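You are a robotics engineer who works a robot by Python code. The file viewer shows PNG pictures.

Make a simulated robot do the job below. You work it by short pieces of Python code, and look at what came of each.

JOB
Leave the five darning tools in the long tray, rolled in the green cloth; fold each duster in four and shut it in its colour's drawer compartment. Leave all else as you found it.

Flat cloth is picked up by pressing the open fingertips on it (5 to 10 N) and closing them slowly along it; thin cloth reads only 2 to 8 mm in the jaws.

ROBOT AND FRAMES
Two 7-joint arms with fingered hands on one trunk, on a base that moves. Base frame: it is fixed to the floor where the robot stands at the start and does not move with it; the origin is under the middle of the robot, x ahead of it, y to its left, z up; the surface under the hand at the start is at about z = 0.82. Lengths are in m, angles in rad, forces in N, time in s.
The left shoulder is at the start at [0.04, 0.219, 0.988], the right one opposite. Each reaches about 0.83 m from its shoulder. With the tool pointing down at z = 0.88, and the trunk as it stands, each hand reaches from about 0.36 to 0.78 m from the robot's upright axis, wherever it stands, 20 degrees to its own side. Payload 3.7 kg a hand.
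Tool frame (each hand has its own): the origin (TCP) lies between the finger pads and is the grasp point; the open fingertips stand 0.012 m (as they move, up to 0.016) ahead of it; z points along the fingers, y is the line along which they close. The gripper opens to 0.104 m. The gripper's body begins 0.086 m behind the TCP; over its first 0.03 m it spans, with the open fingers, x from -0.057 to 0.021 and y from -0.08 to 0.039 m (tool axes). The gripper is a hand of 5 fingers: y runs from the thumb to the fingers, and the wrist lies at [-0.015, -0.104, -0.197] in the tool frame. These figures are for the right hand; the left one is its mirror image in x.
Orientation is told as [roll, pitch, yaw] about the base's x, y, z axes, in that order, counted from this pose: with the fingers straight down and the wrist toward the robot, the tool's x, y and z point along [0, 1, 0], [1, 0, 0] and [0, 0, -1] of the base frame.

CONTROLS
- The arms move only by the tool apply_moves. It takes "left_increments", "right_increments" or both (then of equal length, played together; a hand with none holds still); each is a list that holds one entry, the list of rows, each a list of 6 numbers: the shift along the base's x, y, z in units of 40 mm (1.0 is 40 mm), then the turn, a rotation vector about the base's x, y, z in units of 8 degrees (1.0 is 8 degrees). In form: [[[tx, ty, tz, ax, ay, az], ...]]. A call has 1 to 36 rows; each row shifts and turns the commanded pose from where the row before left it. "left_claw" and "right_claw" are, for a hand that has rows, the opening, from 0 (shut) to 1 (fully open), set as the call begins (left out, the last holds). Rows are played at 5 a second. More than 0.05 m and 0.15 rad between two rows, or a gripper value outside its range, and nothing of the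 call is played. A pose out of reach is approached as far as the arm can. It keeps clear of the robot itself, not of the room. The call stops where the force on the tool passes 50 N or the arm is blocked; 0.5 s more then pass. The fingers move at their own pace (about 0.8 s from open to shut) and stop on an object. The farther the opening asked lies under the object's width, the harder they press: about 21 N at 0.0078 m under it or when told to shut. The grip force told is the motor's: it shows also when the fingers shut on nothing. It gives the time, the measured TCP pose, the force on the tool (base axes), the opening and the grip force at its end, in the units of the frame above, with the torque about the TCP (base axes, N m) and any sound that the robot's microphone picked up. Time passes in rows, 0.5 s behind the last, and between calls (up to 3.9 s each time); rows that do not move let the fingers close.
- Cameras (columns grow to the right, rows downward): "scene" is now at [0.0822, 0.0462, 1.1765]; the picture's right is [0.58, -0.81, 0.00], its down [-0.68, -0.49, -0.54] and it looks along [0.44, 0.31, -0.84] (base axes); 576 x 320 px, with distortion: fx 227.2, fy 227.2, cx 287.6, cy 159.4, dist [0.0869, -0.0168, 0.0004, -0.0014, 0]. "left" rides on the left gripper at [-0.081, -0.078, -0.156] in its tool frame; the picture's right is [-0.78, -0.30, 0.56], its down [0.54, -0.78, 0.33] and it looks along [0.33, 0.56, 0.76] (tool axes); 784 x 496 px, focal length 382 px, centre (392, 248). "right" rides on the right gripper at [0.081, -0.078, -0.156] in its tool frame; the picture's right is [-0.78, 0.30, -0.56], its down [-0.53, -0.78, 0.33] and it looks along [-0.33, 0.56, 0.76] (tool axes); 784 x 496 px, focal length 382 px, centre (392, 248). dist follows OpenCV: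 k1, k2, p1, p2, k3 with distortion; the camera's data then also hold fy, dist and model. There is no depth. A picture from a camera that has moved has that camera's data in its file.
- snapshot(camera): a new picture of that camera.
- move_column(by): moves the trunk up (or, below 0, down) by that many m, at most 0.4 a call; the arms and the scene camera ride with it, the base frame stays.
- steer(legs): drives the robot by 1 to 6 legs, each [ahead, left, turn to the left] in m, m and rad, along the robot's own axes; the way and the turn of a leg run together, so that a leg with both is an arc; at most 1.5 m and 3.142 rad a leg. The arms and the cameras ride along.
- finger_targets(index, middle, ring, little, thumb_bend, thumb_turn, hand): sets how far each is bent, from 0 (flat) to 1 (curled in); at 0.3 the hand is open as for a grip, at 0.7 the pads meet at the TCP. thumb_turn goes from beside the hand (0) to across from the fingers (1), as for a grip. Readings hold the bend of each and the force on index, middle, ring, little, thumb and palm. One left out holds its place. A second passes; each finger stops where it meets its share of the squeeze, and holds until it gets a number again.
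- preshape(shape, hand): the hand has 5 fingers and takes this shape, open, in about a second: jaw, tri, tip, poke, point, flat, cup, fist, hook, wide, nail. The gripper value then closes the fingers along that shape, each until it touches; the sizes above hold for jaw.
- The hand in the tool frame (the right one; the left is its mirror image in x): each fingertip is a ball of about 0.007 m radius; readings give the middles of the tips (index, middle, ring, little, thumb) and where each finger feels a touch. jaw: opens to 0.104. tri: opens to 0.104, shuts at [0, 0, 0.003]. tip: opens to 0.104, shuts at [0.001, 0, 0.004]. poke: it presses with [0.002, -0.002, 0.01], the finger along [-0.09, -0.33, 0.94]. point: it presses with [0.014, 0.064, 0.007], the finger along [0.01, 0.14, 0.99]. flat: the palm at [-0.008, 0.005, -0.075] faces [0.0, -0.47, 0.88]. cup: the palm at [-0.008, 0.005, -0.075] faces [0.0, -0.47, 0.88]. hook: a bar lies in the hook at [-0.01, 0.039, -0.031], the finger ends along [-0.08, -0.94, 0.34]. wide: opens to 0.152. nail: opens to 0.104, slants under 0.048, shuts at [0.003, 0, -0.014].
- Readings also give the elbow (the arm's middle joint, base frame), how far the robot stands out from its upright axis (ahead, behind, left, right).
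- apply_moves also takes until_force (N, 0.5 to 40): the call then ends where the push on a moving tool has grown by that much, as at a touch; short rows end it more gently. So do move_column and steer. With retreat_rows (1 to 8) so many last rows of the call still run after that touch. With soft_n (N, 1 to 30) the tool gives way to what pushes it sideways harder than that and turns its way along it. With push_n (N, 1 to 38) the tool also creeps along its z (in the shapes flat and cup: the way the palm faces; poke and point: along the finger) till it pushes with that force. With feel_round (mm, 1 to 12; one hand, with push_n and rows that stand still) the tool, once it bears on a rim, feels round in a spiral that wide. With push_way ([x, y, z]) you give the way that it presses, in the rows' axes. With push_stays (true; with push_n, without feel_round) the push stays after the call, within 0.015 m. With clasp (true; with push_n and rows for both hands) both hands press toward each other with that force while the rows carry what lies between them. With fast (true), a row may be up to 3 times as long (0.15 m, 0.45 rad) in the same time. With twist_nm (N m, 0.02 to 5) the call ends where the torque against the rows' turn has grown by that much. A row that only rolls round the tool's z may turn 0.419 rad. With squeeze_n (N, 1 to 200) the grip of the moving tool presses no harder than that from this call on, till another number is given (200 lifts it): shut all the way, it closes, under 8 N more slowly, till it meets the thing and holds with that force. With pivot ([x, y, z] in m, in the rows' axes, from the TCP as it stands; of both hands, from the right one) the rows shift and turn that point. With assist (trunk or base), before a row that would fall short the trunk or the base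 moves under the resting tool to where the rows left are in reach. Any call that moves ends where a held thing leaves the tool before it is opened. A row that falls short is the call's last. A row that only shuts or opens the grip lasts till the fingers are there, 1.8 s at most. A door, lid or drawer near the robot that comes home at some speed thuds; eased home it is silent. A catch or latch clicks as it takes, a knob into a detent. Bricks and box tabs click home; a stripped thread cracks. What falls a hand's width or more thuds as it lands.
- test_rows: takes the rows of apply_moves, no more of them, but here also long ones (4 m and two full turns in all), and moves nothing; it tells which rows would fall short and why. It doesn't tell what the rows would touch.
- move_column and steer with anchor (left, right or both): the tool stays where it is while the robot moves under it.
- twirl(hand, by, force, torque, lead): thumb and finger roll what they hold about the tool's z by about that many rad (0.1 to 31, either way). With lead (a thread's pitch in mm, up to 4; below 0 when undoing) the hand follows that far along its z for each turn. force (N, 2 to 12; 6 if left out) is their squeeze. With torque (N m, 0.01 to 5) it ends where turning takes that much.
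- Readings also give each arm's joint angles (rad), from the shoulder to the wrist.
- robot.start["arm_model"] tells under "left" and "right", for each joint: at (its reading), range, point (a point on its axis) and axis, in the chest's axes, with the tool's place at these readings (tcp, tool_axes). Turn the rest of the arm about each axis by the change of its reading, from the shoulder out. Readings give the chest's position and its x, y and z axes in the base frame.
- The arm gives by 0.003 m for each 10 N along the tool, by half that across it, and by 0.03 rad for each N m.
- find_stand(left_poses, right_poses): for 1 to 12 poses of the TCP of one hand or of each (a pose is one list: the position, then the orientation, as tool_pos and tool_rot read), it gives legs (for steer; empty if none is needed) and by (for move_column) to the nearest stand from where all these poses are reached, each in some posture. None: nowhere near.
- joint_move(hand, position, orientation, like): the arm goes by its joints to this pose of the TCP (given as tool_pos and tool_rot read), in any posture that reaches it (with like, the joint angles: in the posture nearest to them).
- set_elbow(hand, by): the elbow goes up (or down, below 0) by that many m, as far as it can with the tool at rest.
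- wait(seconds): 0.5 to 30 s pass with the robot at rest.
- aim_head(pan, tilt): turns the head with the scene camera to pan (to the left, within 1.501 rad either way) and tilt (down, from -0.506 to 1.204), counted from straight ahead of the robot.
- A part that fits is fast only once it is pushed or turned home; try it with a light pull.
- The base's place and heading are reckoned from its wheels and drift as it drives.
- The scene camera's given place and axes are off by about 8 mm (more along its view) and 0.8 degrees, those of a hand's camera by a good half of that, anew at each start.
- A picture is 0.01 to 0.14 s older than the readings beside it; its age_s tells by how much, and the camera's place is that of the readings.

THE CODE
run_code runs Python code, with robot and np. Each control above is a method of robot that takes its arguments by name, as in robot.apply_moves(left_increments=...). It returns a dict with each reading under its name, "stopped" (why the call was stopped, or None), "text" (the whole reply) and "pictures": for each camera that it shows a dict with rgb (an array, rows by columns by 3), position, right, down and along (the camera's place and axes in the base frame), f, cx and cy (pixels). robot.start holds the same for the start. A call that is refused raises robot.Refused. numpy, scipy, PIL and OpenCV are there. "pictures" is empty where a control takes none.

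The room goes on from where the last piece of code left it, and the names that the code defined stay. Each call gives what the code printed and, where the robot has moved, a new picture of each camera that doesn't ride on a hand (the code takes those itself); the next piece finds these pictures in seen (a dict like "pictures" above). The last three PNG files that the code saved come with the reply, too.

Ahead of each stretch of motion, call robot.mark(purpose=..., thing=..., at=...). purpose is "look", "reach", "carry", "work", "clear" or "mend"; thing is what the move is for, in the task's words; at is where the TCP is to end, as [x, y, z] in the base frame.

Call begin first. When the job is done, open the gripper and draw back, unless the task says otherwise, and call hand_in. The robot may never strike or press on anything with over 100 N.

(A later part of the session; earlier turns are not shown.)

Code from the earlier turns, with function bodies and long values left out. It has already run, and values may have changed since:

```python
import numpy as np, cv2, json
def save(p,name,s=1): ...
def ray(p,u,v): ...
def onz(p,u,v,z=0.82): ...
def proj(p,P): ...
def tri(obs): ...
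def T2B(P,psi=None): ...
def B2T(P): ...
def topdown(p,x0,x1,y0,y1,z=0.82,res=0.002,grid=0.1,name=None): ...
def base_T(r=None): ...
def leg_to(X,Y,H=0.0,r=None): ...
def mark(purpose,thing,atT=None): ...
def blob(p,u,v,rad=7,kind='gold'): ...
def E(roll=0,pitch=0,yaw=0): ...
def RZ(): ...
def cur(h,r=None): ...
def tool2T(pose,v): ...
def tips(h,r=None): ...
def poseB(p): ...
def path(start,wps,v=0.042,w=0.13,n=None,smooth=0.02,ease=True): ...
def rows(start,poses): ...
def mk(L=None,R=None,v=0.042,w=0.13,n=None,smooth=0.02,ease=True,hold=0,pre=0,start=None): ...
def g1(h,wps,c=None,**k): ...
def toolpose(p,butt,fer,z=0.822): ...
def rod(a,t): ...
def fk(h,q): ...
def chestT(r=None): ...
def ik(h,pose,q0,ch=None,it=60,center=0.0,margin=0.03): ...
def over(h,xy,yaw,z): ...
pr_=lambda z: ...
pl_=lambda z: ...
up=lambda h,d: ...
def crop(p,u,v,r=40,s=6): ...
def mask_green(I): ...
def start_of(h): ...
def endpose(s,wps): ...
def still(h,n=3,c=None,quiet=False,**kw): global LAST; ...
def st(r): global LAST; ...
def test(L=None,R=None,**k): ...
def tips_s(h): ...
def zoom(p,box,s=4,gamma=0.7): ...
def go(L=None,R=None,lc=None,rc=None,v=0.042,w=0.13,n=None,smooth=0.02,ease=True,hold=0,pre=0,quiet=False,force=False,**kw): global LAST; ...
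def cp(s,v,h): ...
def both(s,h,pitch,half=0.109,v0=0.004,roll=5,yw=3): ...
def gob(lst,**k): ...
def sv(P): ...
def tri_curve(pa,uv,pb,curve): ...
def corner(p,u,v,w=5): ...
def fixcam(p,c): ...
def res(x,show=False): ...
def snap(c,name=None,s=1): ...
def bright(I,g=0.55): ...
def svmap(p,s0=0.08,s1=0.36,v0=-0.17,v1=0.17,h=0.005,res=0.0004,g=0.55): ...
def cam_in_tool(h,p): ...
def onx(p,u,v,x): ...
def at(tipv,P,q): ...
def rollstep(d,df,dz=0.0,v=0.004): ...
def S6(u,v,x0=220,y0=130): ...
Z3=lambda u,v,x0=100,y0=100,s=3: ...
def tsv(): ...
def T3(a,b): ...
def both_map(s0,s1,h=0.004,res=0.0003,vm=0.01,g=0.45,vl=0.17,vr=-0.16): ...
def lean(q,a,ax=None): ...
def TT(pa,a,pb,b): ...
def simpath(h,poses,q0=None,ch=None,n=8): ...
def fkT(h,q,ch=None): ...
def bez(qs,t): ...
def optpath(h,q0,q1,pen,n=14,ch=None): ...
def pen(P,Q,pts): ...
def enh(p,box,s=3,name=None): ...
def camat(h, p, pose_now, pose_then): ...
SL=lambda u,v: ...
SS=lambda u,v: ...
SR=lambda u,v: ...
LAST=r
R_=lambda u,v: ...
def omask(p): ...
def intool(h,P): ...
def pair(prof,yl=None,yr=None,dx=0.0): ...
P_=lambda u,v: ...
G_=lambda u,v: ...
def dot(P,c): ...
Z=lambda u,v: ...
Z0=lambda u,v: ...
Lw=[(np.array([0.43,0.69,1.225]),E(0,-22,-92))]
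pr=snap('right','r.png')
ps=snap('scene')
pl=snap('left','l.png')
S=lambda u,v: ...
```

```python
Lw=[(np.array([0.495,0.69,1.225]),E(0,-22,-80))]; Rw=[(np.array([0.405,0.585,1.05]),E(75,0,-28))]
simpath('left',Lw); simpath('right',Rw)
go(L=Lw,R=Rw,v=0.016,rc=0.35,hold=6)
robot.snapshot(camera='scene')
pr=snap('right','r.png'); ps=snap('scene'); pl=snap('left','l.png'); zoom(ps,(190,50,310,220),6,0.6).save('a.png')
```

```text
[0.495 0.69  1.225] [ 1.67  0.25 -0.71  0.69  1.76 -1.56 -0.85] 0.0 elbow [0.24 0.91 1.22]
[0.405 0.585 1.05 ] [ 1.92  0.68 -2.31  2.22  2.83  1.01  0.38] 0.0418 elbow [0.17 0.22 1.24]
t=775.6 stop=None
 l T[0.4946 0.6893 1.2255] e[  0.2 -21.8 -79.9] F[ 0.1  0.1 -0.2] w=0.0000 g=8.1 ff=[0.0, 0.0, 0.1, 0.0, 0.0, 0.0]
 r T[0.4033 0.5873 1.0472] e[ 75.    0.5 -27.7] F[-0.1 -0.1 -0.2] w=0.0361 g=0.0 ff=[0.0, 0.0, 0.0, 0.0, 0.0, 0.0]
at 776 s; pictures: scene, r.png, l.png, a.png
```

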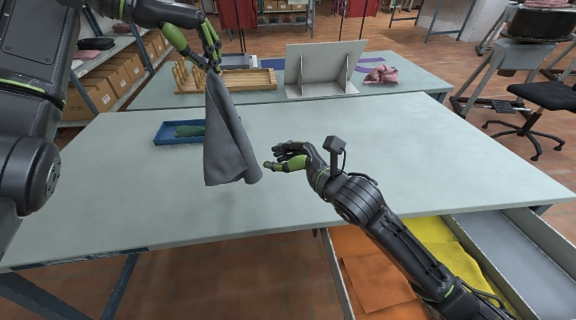

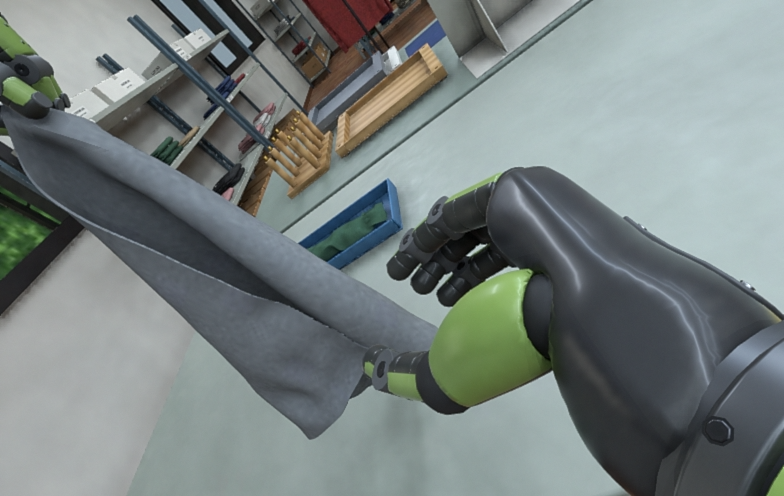

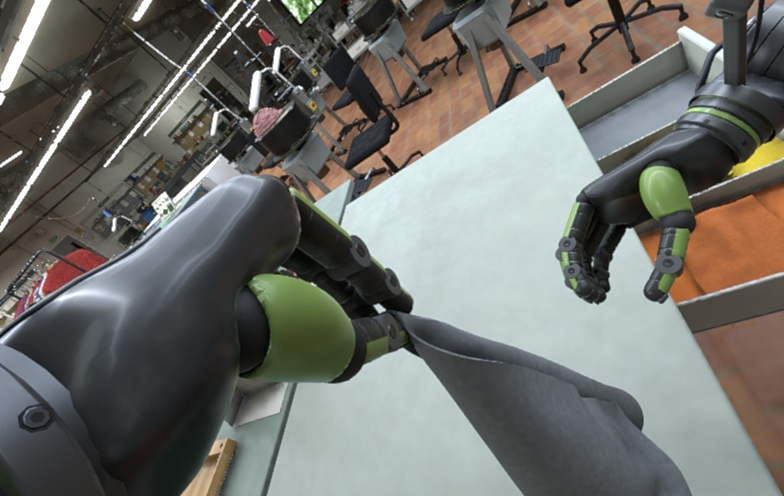

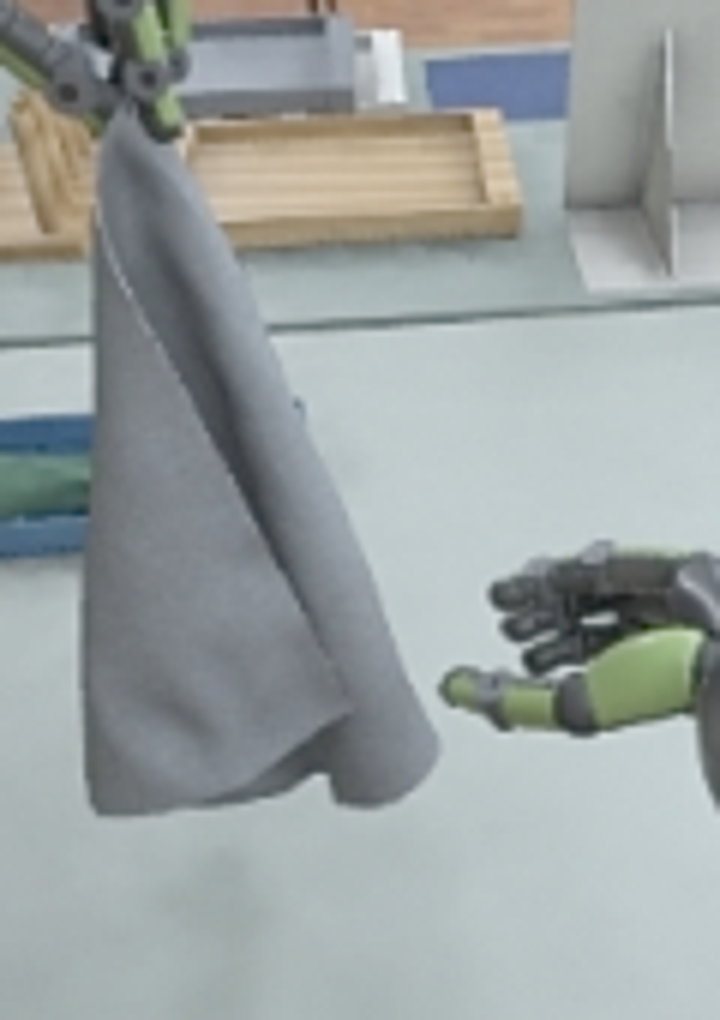

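```python
import datetime, inspect
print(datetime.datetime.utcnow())
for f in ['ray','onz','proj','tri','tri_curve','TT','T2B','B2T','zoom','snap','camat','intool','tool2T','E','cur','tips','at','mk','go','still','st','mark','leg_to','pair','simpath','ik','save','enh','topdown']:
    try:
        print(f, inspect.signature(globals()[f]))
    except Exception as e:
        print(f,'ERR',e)
pl=snap('left','pl'); pr=snap('right','pr'); ps=snap('scene','ps')
print(cur('left'),cur('right'))
```

```text
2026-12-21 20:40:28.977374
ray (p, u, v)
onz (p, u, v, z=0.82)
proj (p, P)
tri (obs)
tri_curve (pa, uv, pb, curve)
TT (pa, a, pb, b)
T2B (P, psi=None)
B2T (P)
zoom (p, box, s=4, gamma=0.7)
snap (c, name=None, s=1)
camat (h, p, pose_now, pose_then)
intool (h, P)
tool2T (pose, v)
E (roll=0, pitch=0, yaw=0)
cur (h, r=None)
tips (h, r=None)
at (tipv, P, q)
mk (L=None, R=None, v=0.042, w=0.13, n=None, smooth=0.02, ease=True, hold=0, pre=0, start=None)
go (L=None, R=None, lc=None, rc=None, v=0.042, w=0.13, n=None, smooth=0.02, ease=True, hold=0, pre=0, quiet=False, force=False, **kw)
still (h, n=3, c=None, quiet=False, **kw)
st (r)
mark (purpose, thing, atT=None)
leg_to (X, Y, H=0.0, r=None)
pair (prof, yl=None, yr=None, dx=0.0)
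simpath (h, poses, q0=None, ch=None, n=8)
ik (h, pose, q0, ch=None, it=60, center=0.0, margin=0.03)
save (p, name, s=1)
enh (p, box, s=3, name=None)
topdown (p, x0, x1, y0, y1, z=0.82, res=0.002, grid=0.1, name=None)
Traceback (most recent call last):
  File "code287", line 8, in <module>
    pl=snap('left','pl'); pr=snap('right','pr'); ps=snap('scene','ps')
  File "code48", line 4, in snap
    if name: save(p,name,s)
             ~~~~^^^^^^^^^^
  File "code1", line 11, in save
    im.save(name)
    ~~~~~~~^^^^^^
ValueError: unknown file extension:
at 778 s; pictures: none, as the robot has not moved
```

```python
pl=snap('left','pl.png'); pr=snap('right','pr.png'); ps=snap('scene','ps.png',2)
print(cur('left'),cur('right'))
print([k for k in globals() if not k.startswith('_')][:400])
```

```text
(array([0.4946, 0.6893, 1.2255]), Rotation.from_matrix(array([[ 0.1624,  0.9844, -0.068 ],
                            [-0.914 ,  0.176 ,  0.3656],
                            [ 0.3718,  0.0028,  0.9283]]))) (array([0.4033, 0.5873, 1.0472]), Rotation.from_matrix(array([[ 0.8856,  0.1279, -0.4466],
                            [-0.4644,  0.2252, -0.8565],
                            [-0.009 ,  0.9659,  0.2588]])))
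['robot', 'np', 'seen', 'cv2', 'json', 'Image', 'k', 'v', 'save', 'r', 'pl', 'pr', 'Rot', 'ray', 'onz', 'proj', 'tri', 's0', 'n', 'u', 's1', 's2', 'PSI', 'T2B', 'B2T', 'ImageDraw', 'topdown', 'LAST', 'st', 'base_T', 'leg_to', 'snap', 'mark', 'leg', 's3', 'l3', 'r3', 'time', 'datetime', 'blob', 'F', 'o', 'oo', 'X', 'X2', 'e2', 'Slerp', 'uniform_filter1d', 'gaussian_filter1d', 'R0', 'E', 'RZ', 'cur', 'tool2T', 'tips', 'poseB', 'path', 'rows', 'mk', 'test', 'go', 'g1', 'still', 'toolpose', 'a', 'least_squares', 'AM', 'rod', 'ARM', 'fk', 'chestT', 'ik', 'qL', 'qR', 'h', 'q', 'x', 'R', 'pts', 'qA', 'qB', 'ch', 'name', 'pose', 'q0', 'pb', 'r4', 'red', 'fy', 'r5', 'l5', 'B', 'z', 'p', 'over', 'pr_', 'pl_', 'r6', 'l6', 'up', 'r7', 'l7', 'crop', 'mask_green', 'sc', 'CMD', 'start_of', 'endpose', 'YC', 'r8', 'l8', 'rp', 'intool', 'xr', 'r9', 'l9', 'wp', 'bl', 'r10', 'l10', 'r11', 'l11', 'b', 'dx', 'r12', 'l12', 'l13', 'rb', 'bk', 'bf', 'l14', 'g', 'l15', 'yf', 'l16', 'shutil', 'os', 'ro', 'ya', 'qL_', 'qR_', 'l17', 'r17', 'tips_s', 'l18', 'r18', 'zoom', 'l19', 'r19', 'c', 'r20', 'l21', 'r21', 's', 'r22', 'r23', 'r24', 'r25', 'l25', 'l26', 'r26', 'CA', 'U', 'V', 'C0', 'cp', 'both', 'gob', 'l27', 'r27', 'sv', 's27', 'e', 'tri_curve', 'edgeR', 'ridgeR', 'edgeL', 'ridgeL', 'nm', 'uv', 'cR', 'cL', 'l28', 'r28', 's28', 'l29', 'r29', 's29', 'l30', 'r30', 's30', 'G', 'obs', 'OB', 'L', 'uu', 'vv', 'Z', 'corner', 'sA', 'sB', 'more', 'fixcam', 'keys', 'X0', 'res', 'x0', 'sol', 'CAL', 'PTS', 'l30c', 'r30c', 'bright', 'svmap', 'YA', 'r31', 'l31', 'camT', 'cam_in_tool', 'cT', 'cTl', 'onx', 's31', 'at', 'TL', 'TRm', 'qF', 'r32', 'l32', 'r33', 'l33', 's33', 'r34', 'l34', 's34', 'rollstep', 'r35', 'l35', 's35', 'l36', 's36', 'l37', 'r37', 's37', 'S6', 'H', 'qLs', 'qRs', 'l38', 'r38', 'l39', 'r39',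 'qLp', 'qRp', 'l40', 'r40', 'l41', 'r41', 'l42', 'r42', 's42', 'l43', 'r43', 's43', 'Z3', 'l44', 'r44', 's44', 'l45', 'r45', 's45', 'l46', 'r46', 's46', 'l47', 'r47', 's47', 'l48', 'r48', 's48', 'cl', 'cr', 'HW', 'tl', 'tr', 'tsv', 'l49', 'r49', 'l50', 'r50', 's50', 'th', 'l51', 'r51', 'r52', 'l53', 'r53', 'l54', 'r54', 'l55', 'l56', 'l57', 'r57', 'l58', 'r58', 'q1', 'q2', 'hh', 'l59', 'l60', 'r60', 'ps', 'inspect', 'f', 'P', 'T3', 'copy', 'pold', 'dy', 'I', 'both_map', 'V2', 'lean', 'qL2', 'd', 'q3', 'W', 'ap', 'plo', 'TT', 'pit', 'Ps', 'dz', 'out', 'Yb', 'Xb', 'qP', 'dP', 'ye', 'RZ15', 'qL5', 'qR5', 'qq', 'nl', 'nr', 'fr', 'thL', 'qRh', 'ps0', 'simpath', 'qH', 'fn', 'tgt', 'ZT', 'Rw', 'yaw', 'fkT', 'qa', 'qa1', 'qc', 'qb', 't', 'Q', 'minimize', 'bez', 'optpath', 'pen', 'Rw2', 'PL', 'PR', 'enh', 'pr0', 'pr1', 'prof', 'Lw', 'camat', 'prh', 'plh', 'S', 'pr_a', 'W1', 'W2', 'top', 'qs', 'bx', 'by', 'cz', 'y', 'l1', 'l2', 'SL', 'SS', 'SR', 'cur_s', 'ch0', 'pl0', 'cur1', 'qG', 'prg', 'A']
at 778 s; pictures: pl.png, pr.png, ps.png
```

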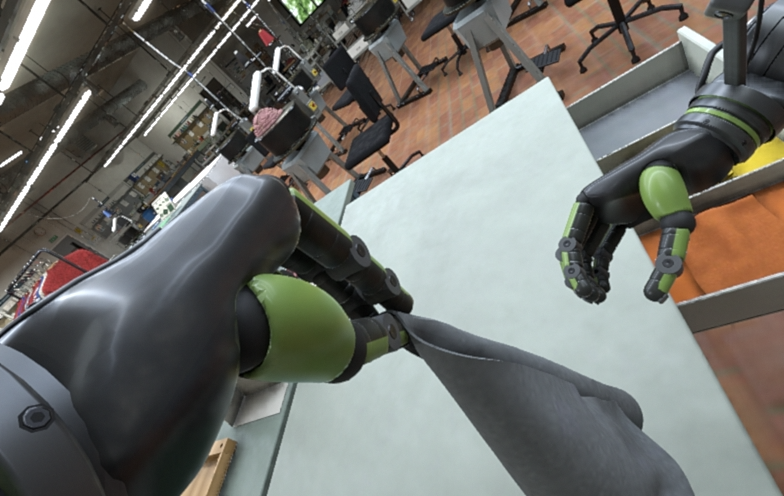

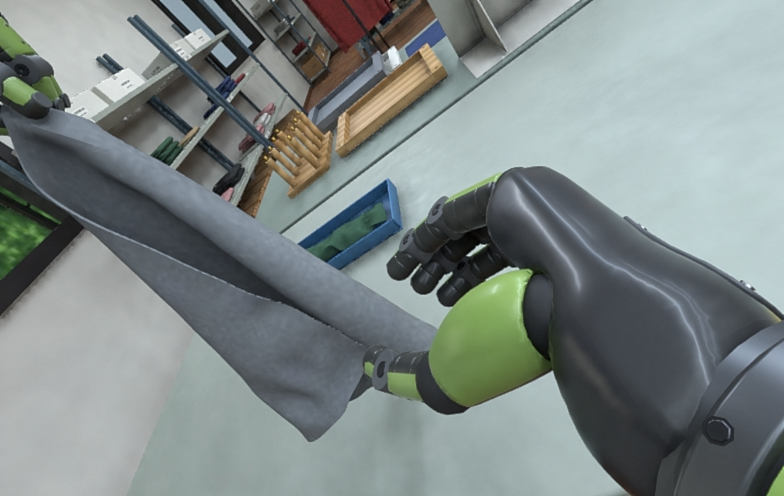

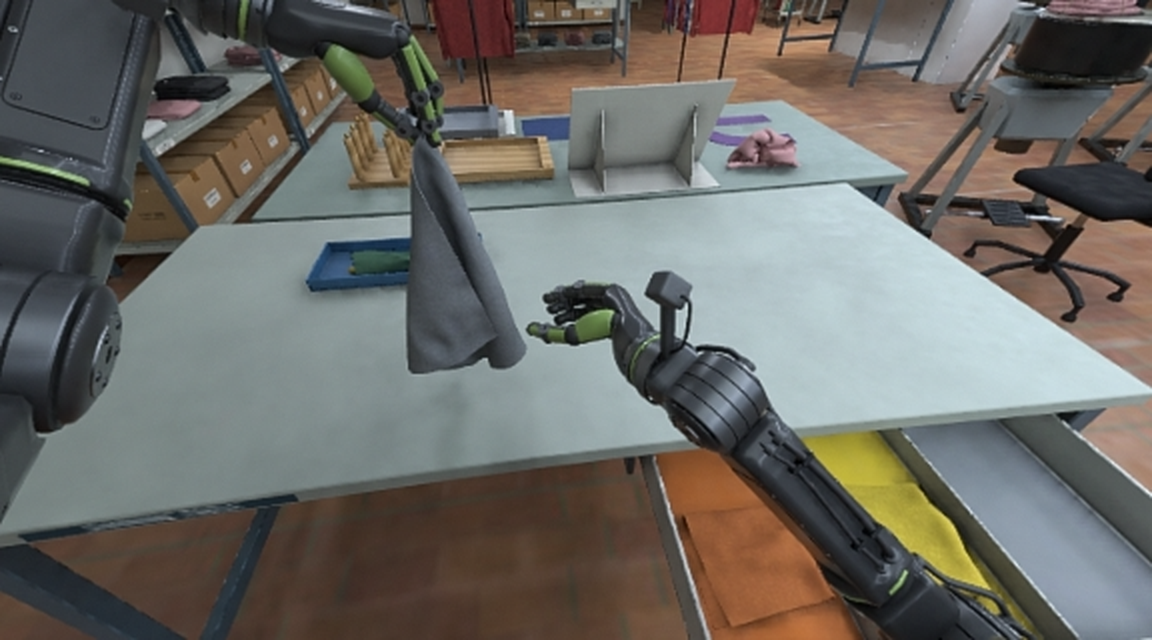

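```python
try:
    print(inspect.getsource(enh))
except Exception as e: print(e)
enh(ps,(190,60,300,200),7,'a.png')
enh(pl,(380,290,720,496),3,'b.png')
enh(pr,(140,200,460,460),3,'c.png')
r=LAST if isinstance(LAST,dict) else None
print(type(LAST), list(LAST.keys()) if isinstance(LAST,dict) else LAST)
```

```text
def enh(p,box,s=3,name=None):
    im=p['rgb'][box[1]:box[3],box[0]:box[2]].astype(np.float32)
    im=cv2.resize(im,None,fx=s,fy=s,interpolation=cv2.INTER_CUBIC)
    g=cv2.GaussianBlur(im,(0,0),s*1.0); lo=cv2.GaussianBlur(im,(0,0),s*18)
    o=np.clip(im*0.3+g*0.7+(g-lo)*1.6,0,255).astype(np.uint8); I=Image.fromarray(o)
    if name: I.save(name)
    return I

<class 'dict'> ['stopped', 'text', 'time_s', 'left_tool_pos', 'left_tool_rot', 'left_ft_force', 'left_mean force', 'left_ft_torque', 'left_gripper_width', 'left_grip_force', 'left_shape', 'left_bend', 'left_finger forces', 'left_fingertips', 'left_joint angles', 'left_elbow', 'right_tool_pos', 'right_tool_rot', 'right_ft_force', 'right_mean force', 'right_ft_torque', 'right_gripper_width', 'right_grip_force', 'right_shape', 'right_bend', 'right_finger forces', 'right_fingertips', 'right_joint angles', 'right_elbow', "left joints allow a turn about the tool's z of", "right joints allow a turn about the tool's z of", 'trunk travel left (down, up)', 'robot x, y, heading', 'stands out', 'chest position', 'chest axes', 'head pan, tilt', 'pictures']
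at 778 s; pictures: a.png, b.png, c.png
```

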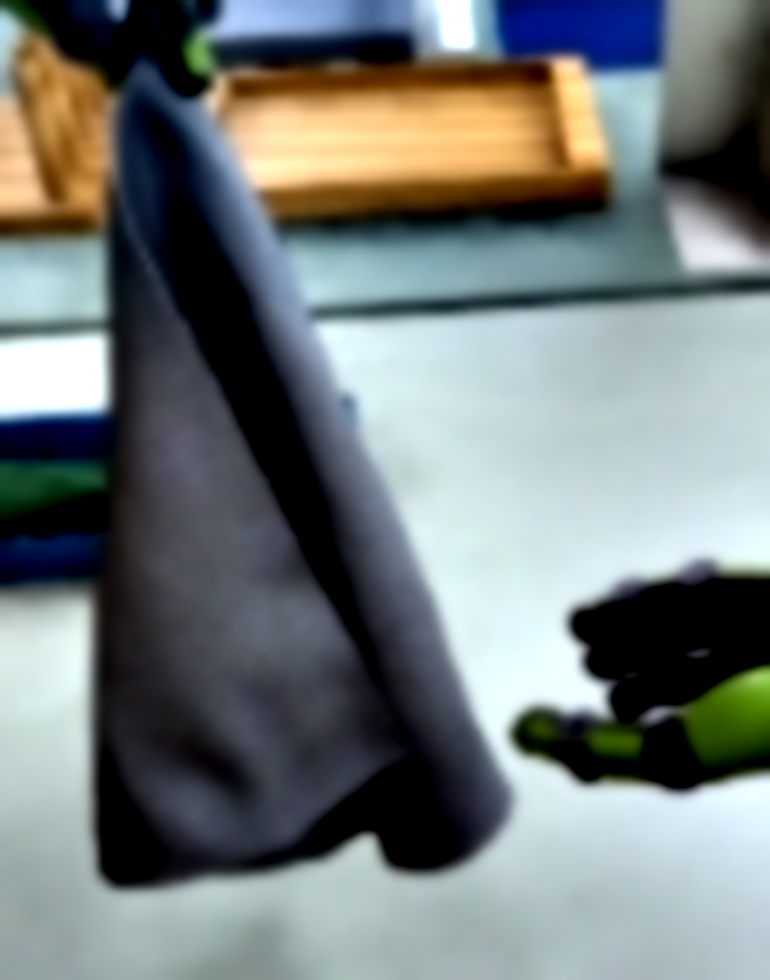

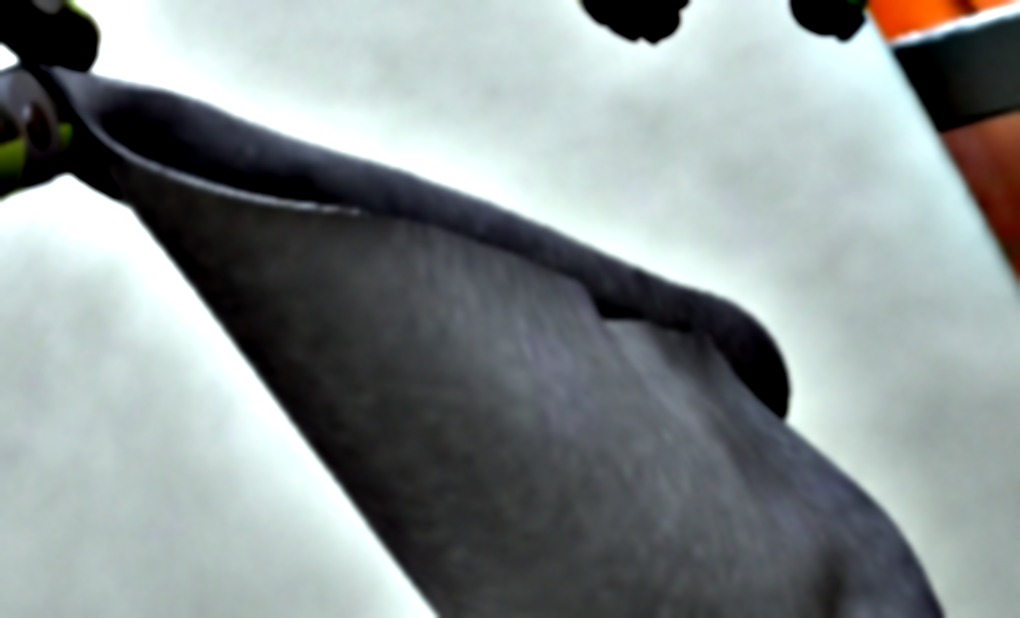

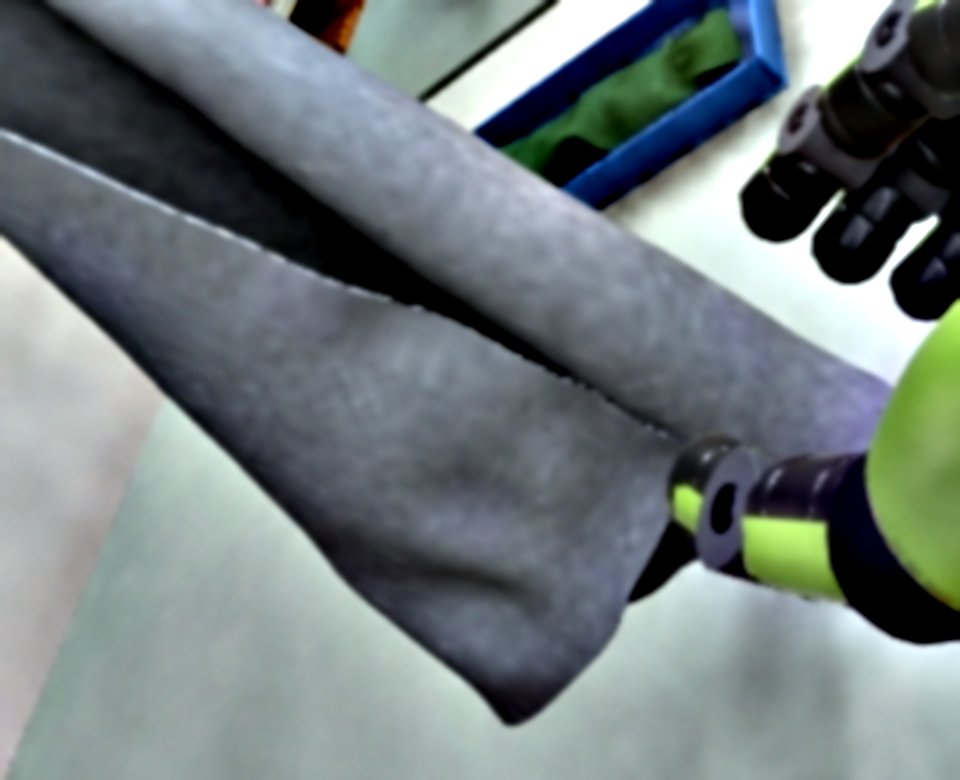

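```python
hemR=[(100,226),(140,243),(206.7,273.3),(250,293.3),(280,302.7),(326.7,324),(363,345),(372,351)]
hemL=[(416.7,336.7),(446.7,351.7),(496.7,360),(523,365),(546.7,373),(571.7,383),(580,395),(613,402)]
hemS=[(207.9,91.4),(216.4,105.7),(224.3,121.4),(231.4,135.7),(240,151.4),(248.5,167)]
for uv in hemL:
    try: print('L->R',uv,tri_curve(pl,uv,pr,hemR))
    except Exception as e: print(e)
for uv in hemS:
    try: print('S->R',uv,tri_curve(ps,uv,pr,hemR))
    except Exception as e: print(e)
print(LAST['right_joint angles'],LAST['left_joint angles'])
```

```text
L->R (416.7, 336.7) (array([0.4819, 0.6986, 1.1808]), 0.025)
L->R (446.7, 351.7) (array([0.4764, 0.6998, 1.1735]), 0.0164)
L->R (496.7, 360) (array([0.4624, 0.6972, 1.1653]), 0.0047)
L->R (523, 365) (array([0.456 , 0.6947, 1.1566]), 0.0)
L->R (546.7, 373) (array([0.4541, 0.6857, 1.1262]), 0.0001)
L->R (571.7, 383) (array([0.4518, 0.6754, 1.0877]), 0.0)
L->R (580, 395) (array([0.456 , 0.6702, 1.0583]), 0.0001)
L->R (613, 402) (array([0.4476, 0.6521, 0.9953]), 0.0)
S->R (207.9, 91.4) (array([0.4824, 0.7151, 1.1693]), 0.0091)
S->R (216.4, 105.7) (array([0.457 , 0.696 , 1.1579]), 0.0)
S->R (224.3, 121.4) (array([0.4564, 0.6869, 1.1203]), 0.0001)
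S->R (231.4, 135.7) (array([0.4553, 0.6778, 1.0821]), 0.0001)
S->R (240, 151.4) (array([0.4564, 0.6648, 1.0335]), 0.0002)
S->R (248.5, 167) (array([0.4441, 0.6491, 0.9907]), 0.0)
[0.433, 0.431, -0.517, 2.218, 0.197, -1.016, 1.859] [1.63, 0.199, -0.527, 0.716, 1.58, -1.625, -0.822]
at 778 s; pictures: none, as the robot has not moved
```

```python
tubeR=[(150,168),(197,202),(270,253),(335,295),(400,335),(450,368)]
for uv in [(230,104),(241,131),(250,154),(255,172)]:
    P,e=tri_curve(ps,uv,pr,tubeR); print('tube',uv,P,e)
print('bottom-left',TT(ps,(206.5,185),pr,(311,440)))
leftR=[(82,228),(140,280),(200,335),(255,392),(311,440)]
for uv in [(205,120),(204.5,145),(204,170)]:
    print('leftsil',tri_curve(ps,uv,pr,leftR))
botR=[(311,440),(330,425),(345,408),(352,392),(362,368),(372,351)]
for uv in [(215,185),(225,183.5),(232,181),(240,173)]:
    print('bottom hem',tri_curve(ps,uv,pr,botR))
print(np.round(tips('right'),4))
print(np.round(LAST['right_fingertips'],4))
print(B2T(pr['position']),B2T(ps['position']),B2T(pl['position']))
```

```text
tube (230, 104) [0.4922 0.6722 1.1429] 0.0001
tube (241, 131) [0.4738 0.6561 1.0815] 0.0002
tube (250, 154) [0.4638 0.6421 1.0168] 0.0001
tube (255, 172) [0.4639 0.6353 0.9526] 0.0001
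bottom-left (array([0.4402, 0.7607, 0.941 ]), np.float64(0.0041))
leftsil (array([0.4655, 0.7281, 1.1214]), 0.0001)
leftsil (array([0.4599, 0.7428, 1.0594]), 0.0002)
leftsil (array([0.4505, 0.7586, 0.9903]), 0.0003)
bottom hem (array([0.4834, 0.7529, 0.9   ]), 0.0)
bottom hem (array([0.4212, 0.7107, 0.965 ]), 0.001)
bottom hem (array([0.404 , 0.6895, 0.988 ]), 0.001)
bottom hem (array([0.4385, 0.672 , 0.9781]), 0.0)
[[0.4279 0.5812 1.0516]
 [0.4267 0.5764 1.0346]
 [0.423  0.5694 1.0202]
 [0.4159 0.554  1.0094]
 [0.3818 0.6015 1.0469]]
[[ 0.006   0.0245  0.0046]
 [-0.0117  0.0259  0.0043]
 [-0.0276  0.026   0.0004]
 [-0.0424  0.0269 -0.0132]
 [ 0.0001 -0.0257  0.0026]]
[0.2724 0.5121 1.169 ] [0.0012 0.6146 1.3824] [0.3899 0.803  1.338 ]
at 778 s; pictures: none, as the robot has not moved
```

```python
q=E(75,0,-28); iv=np.array(LAST['right_fingertips'][0])
d=q.apply([0,0,-1])
Pin=np.array([0.476,0.702,1.125])
A0=at(iv,Pin-0.05*d,q); A1=at(iv,Pin,q)
print(A0[0],A1[0])
print(simpath('right',[A0,A1]))
mark('reach','grey duster, second corner',A1[0])
r=go(R=[A0,A1],v=0.025,hold=1)
pl=snap('left','pl.png'); pr=snap('right','pr.png'); ps=snap('scene','ps.png',2)
print(np.round(tips('right'),4))
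```

```text
[0.4289 0.6656 1.1333] [0.4516 0.7082 1.1204]
[0.429 0.666 1.133] [ 0.74  0.13 -0.6   2.08  0.12 -1.28  1.84] 0.0 elbow [0.15 0.38 0.95]
[0.452 0.708 1.12 ] [ 0.78  0.05 -0.68  1.92  0.03 -1.2   1.89] 0.0 elbow [0.16 0.4  0.95]
[ 0.7751  0.0532 -0.6803  1.9167  0.0318 -1.1981  1.892 ]
t=780.9 stop=None
 l T[0.4947 0.6898 1.2254] e[  0.2 -21.8 -79.9] F[ 0.2  0.4 -0.3] w=0.0000 g=8.1 ff=[0.0, 0.0, 0.1, 0.0, 0.1, 0.0]
 r T[0.4505 0.7087 1.1168] e[ 75.    0.5 -27.7] F[-0.1 -0.3 -0.5] w=0.0361 g=0.2 ff=[0.0, 0.0, 0.1, 0.0, 0.0, 0.0]
[[0.475  0.7026 1.1212]
 [0.4738 0.6977 1.1042]
 [0.4701 0.6907 1.0898]
 [0.463  0.6753 1.079 ]
 [0.4289 0.7228 1.1165]]
at 782 s; pictures: scene, pl.png, pr.png, ps.png
```

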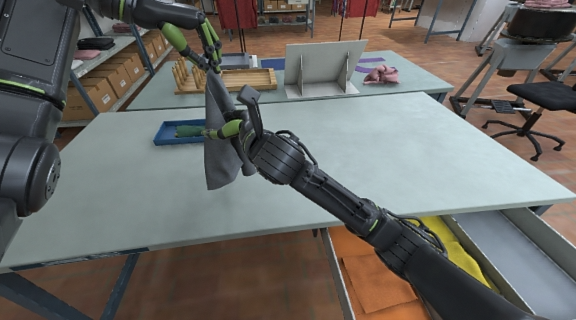

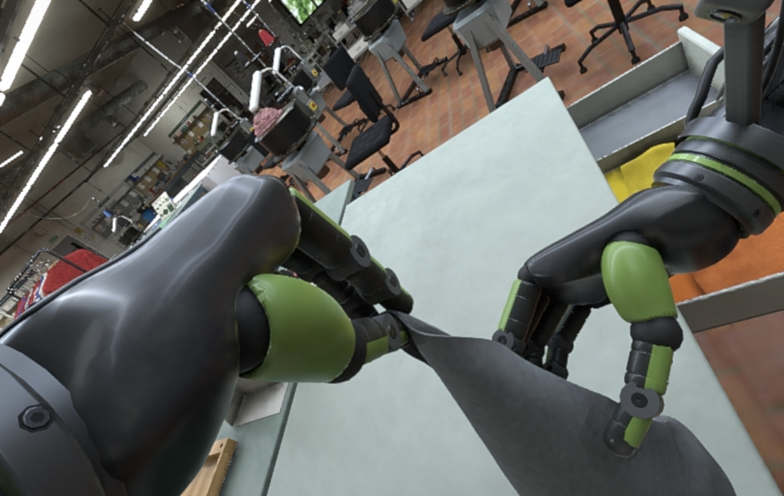

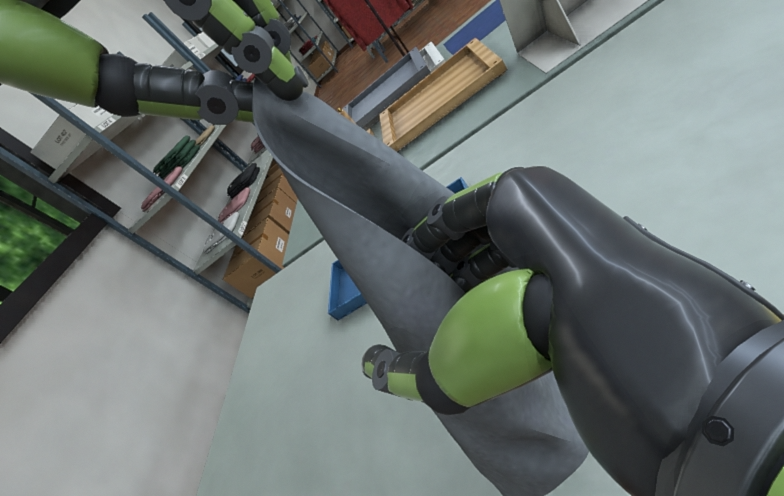

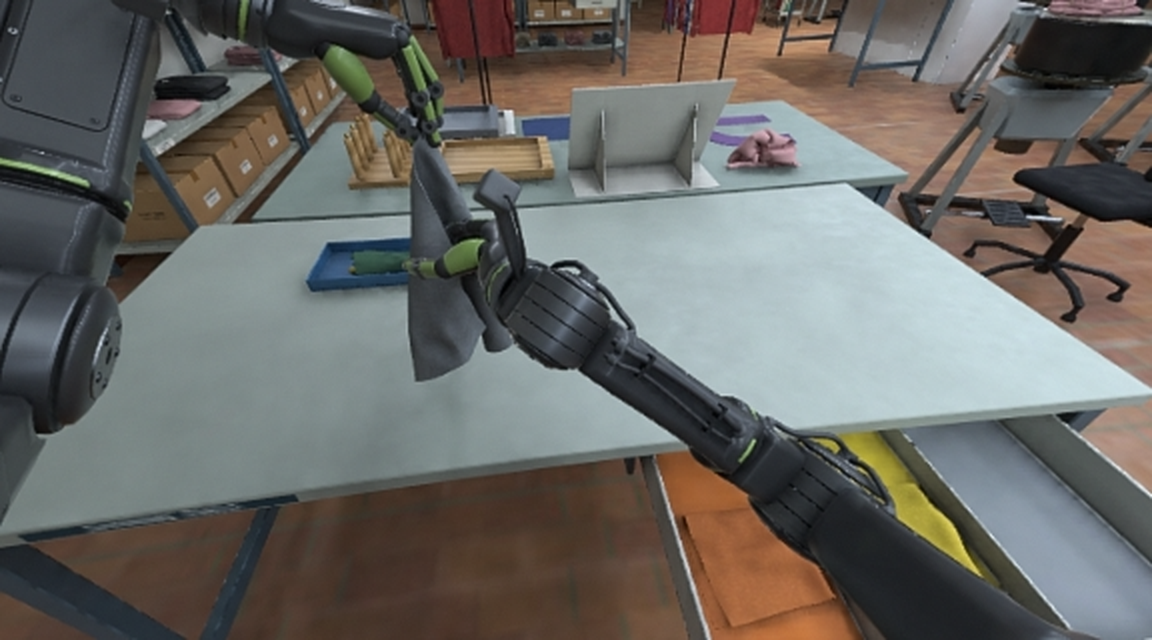

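```python
enh(ps,(190,110,280,200),9,'a.png')
enh(pl,(460,290,760,496),3,'b.png')
enh(pr,(340,180,660,496),3,'c.png')
```

```text
at 782 s; pictures: a.png, b.png, c.png
```

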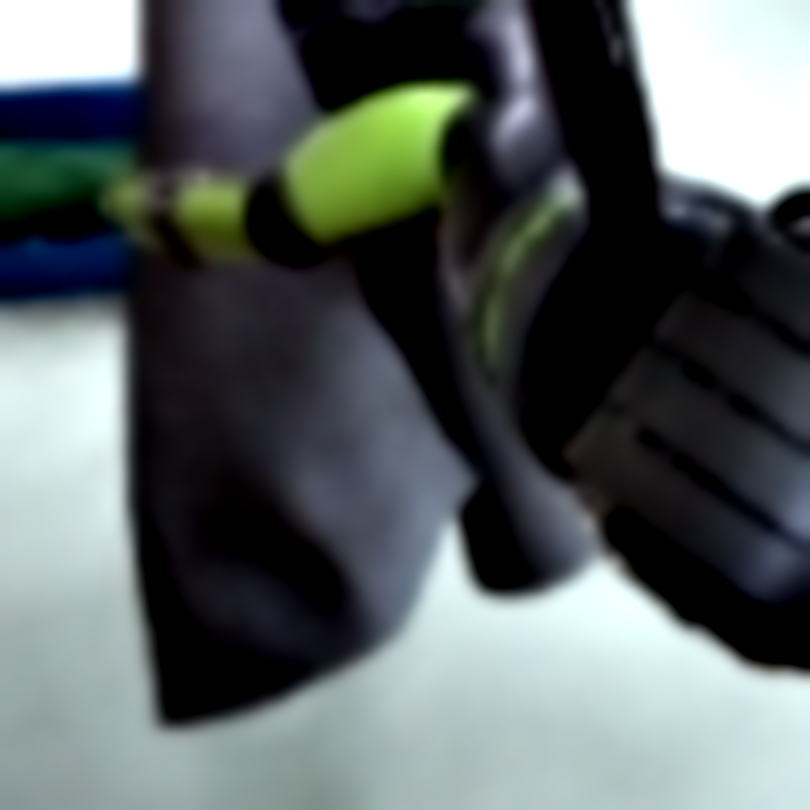

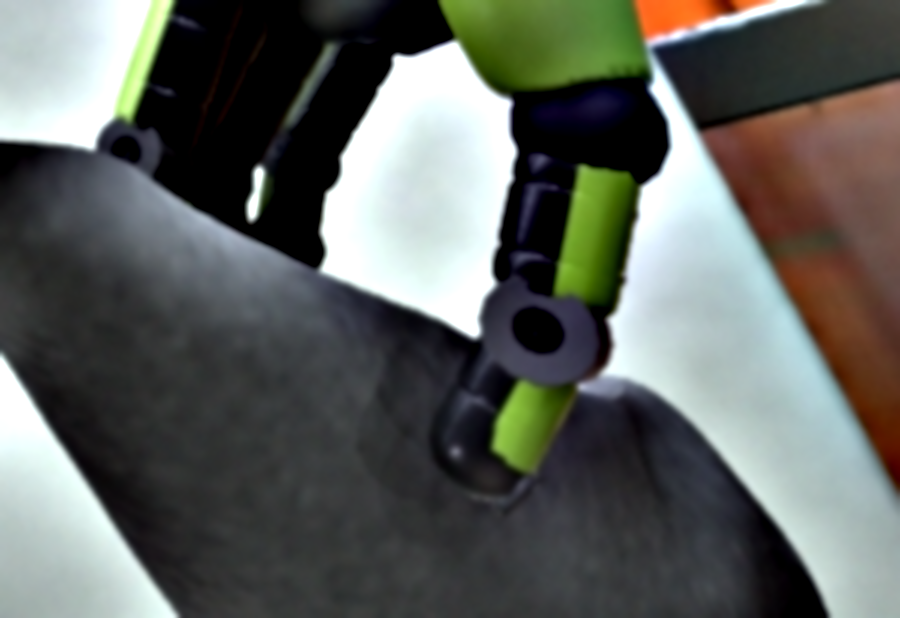

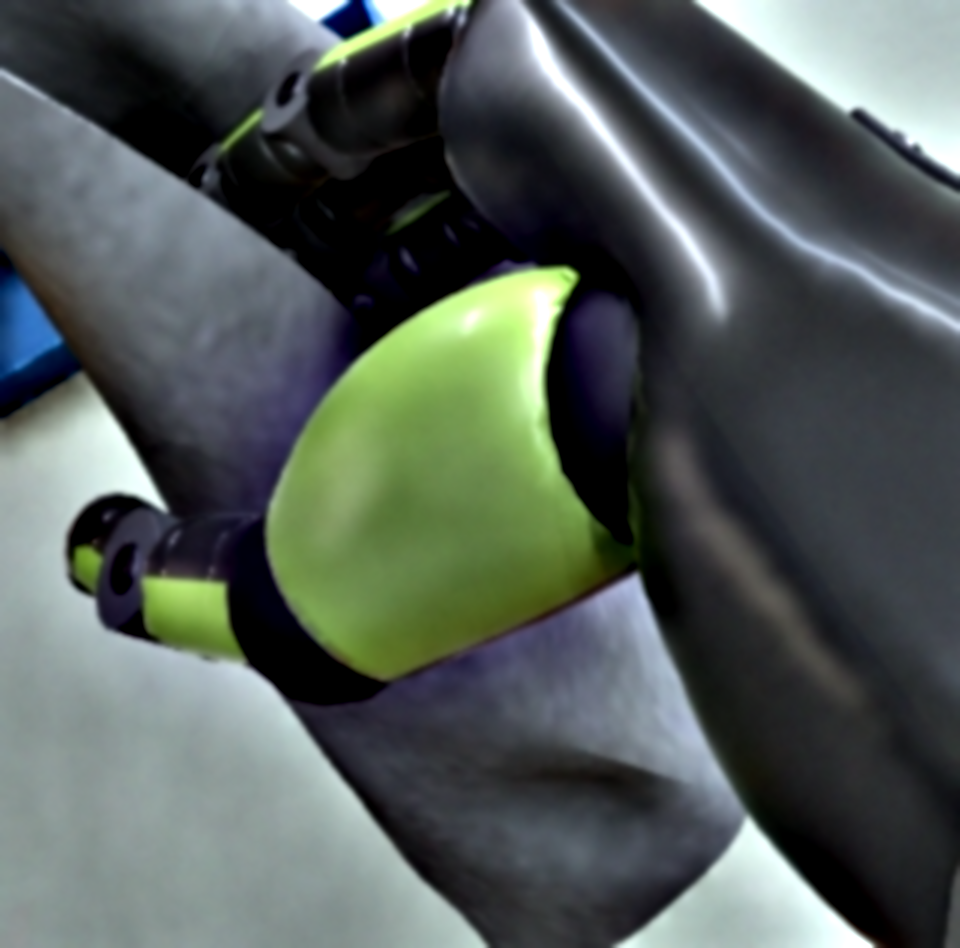

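```python
hemL=[(460,337),(495,340),(520,355),(567,380),(617,403),(640,411),(660,416),(685,428),(715,460)]
for uv in [(221.5,113),(230,140),(235,149.5),(240,158.5),(243.3,163.3),(239,170),(234.5,180)]:
    P,e=tri_curve(ps,uv,pl,hemL); print(uv,np.round(P,4),e,np.round(proj(pl,T2B(P)),0),np.round(proj(pr,T2B(P)),0))
hemR=[(300,180),(340,203),(402,240),(450,277),(465,295)]
for uv in [(470,338),(495,340),(520,355),(545,369),(567,380)]:
    print(uv,tri_curve(pl,uv,pr,hemR))
for i,P in enumerate(tips('right')): print(i,np.round(proj(ps,T2B(P)),1),np.round(proj(pl,T2B(P)),1),np.round(proj(pr,T2B(P)),1))
```

```text
(221.5, 113) [0.4532 0.689  1.1431] 0.0001 [[539. 365.]] [[400. 255.]]
(230, 140) [0.4423 0.6814 1.0802] 0.0 [[596. 393.]] [[488. 333.]]
(235, 149.5) [0.4414 0.6742 1.0529] 0.0001 [[608. 399.]] [[524. 353.]]
(240, 158.5) [0.4407 0.6664 1.0249] 0.0001 [[618. 404.]] [[558. 370.]]
(243.3, 163.3) [0.4413 0.6605 1.0081] 0.0001 [[622. 405.]] [[577. 377.]]
(239, 170) [0.4219 0.6714 1.0045] 0.0 [[657. 415.]] [[577. 418.]]
(234.5, 180) [0.4074 0.6841 0.9866] 0.0001 [[695. 438.]] [[579. 463.]]
(470, 338) (array([0.4639, 0.6991, 1.1968]), 0.0021)
(495, 340) (array([0.4577, 0.6951, 1.1864]), 0.0)
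(520, 355) (array([0.4582, 0.6875, 1.1557]), 0.0)
(545, 369) (array([0.4564, 0.6815, 1.1247]), 0.0001)
(567, 380) (array([0.4518, 0.6795, 1.1024]), 0.0003)
0 [[217.8 117.5]] [[524.8 413.3]] [[400.3 267.2]]
1 [[221.5 124.2]] [[537.6 415.4]] [[425.8 281.6]]
2 [[225.7 130.1]] [[550.6 411.7]] [[451.3 293.9]]
3 [[233.1 135.2]] [[562.2 392.7]] [[487.9 299.9]]
4 [[206.4 131.2]] [[624.5 437.4]] [[382.  359.3]]
at 782 s; pictures: none, as the robot has not moved
```

```python
B0=at(iv,[0.456,0.699,1.085],E(75,0,-20)); B1=at(iv,[0.443,0.685,1.040],E(75,0,-10))
print(B0[0],B1[0]); print(simpath('right',[B0,B1]))
mark('reach','grey duster, second corner',B1[0])
r=go(R=[B0,B1],v=0.016,hold=1)
pl=snap('left','pl.png'); pr=snap('right','pr.png'); ps=snap('scene','ps.png',2)
print(np.round(tips('right'),4))
```

```text
[0.4309 0.7017 1.0804] [0.4178 0.6833 1.0354]
[0.431 0.702 1.08 ] [ 0.75  0.25 -0.78  1.97  0.19 -1.01  1.95] 0.0 elbow [0.15 0.34 0.95]
[0.418 0.683 1.035] [ 0.67  0.41 -0.77  1.93  0.46 -0.75  1.76] 0.0 elbow [0.13 0.3  0.94]
[ 0.6748  0.406  -0.772   1.9349  0.4559 -0.7476  1.7555]
t=783.7 stop=None
 l T[0.4946 0.6894 1.2255] e[  0.2 -21.8 -79.9] F[-0.3  0.3  0.4] w=0.0000 g=7.7 ff=[0.0, 0.0, 0.0, 0.0, 0.0, 0.0]
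 r T[0.4162 0.6821 1.0322] e[74.9  0.5 -9.7] F[ 0.4 -1.  -0.1] w=0.0361 g=0.1 ff=[0.0, 0.1, 0.1, 0.0, 0.0, 0.0]
[[0.4414 0.6838 1.0366]
 [0.4418 0.6788 1.0196]
 [0.4404 0.671  1.0052]
 [0.4384 0.6542 0.9944]
 [0.3913 0.6889 1.0319]]
at 784 s; pictures: scene, pl.png, pr.png, ps.png
```

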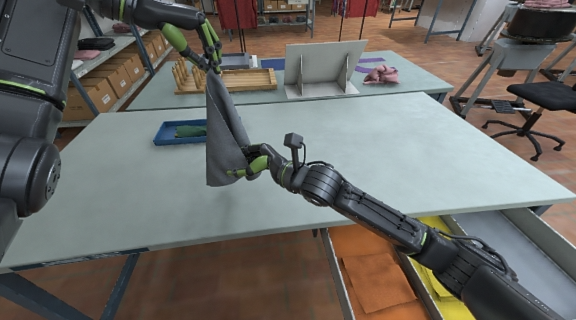

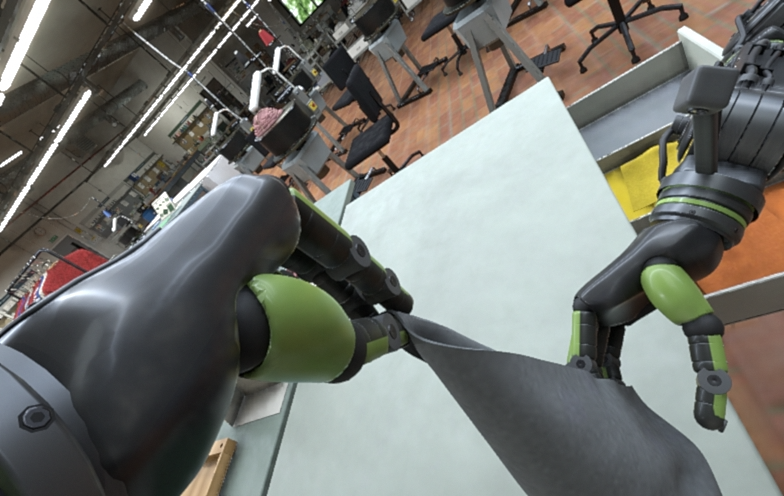

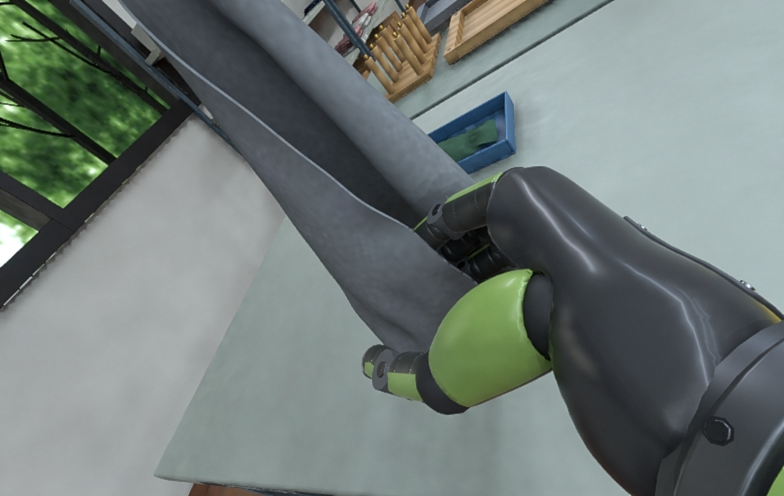

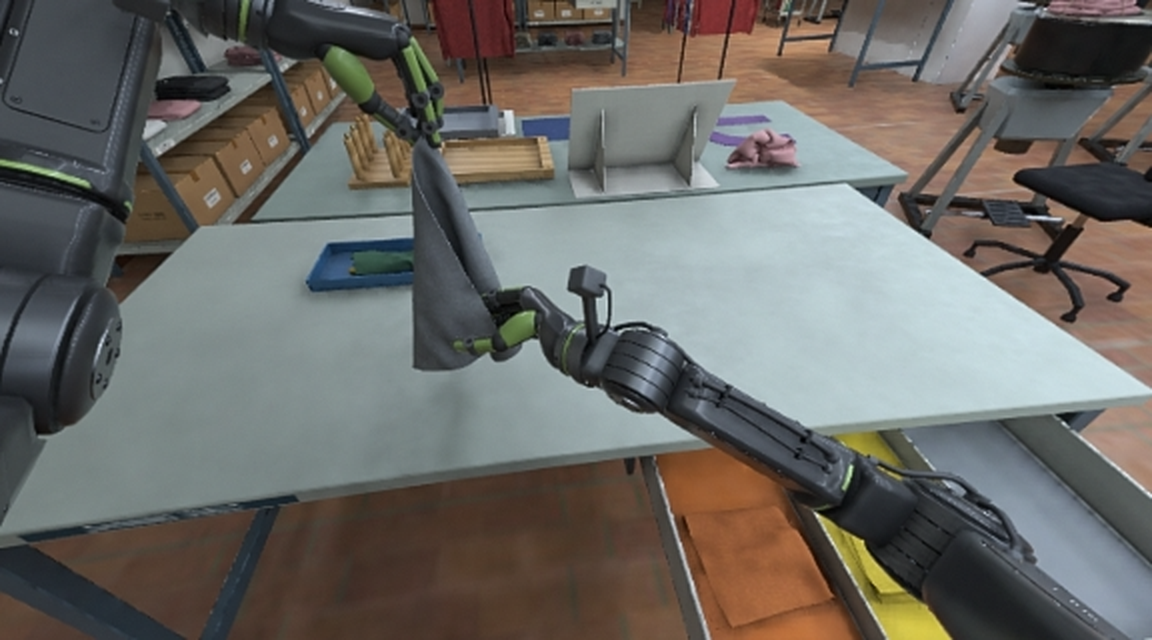

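```python
zoom(ps,(200,120,280,195),10,0.7).save('a.png')
zoom(pl,(540,300,740,470),5,0.6).save('b.png')
zoom(pr,(340,180,560,400),4,0.6).save('c.png')
for i,P in enumerate(tips('right')): print(i,np.round(proj(ps,T2B(P)),1),np.round(proj(pl,T2B(P)),1),np.round(proj(pr,T2B(P)),1))
```

```text
0 [[231.8 155.5]] [[621.2 422.6]] [[398.3 266.3]]
1 [[235.  160.6]] [[625.7 424.3]] [[423.9 280.6]]
2 [[239.1 165. ]] [[629.8 420.3]] [[449.3 293. ]]
3 [[246.5 168. ]] [[628.6 403.3]] [[485.8 299. ]]
4 [[229.  171.3]] [[711.7 416.9]] [[379.6 357.9]]
at 784 s; pictures: a.png, b.png, c.png
```

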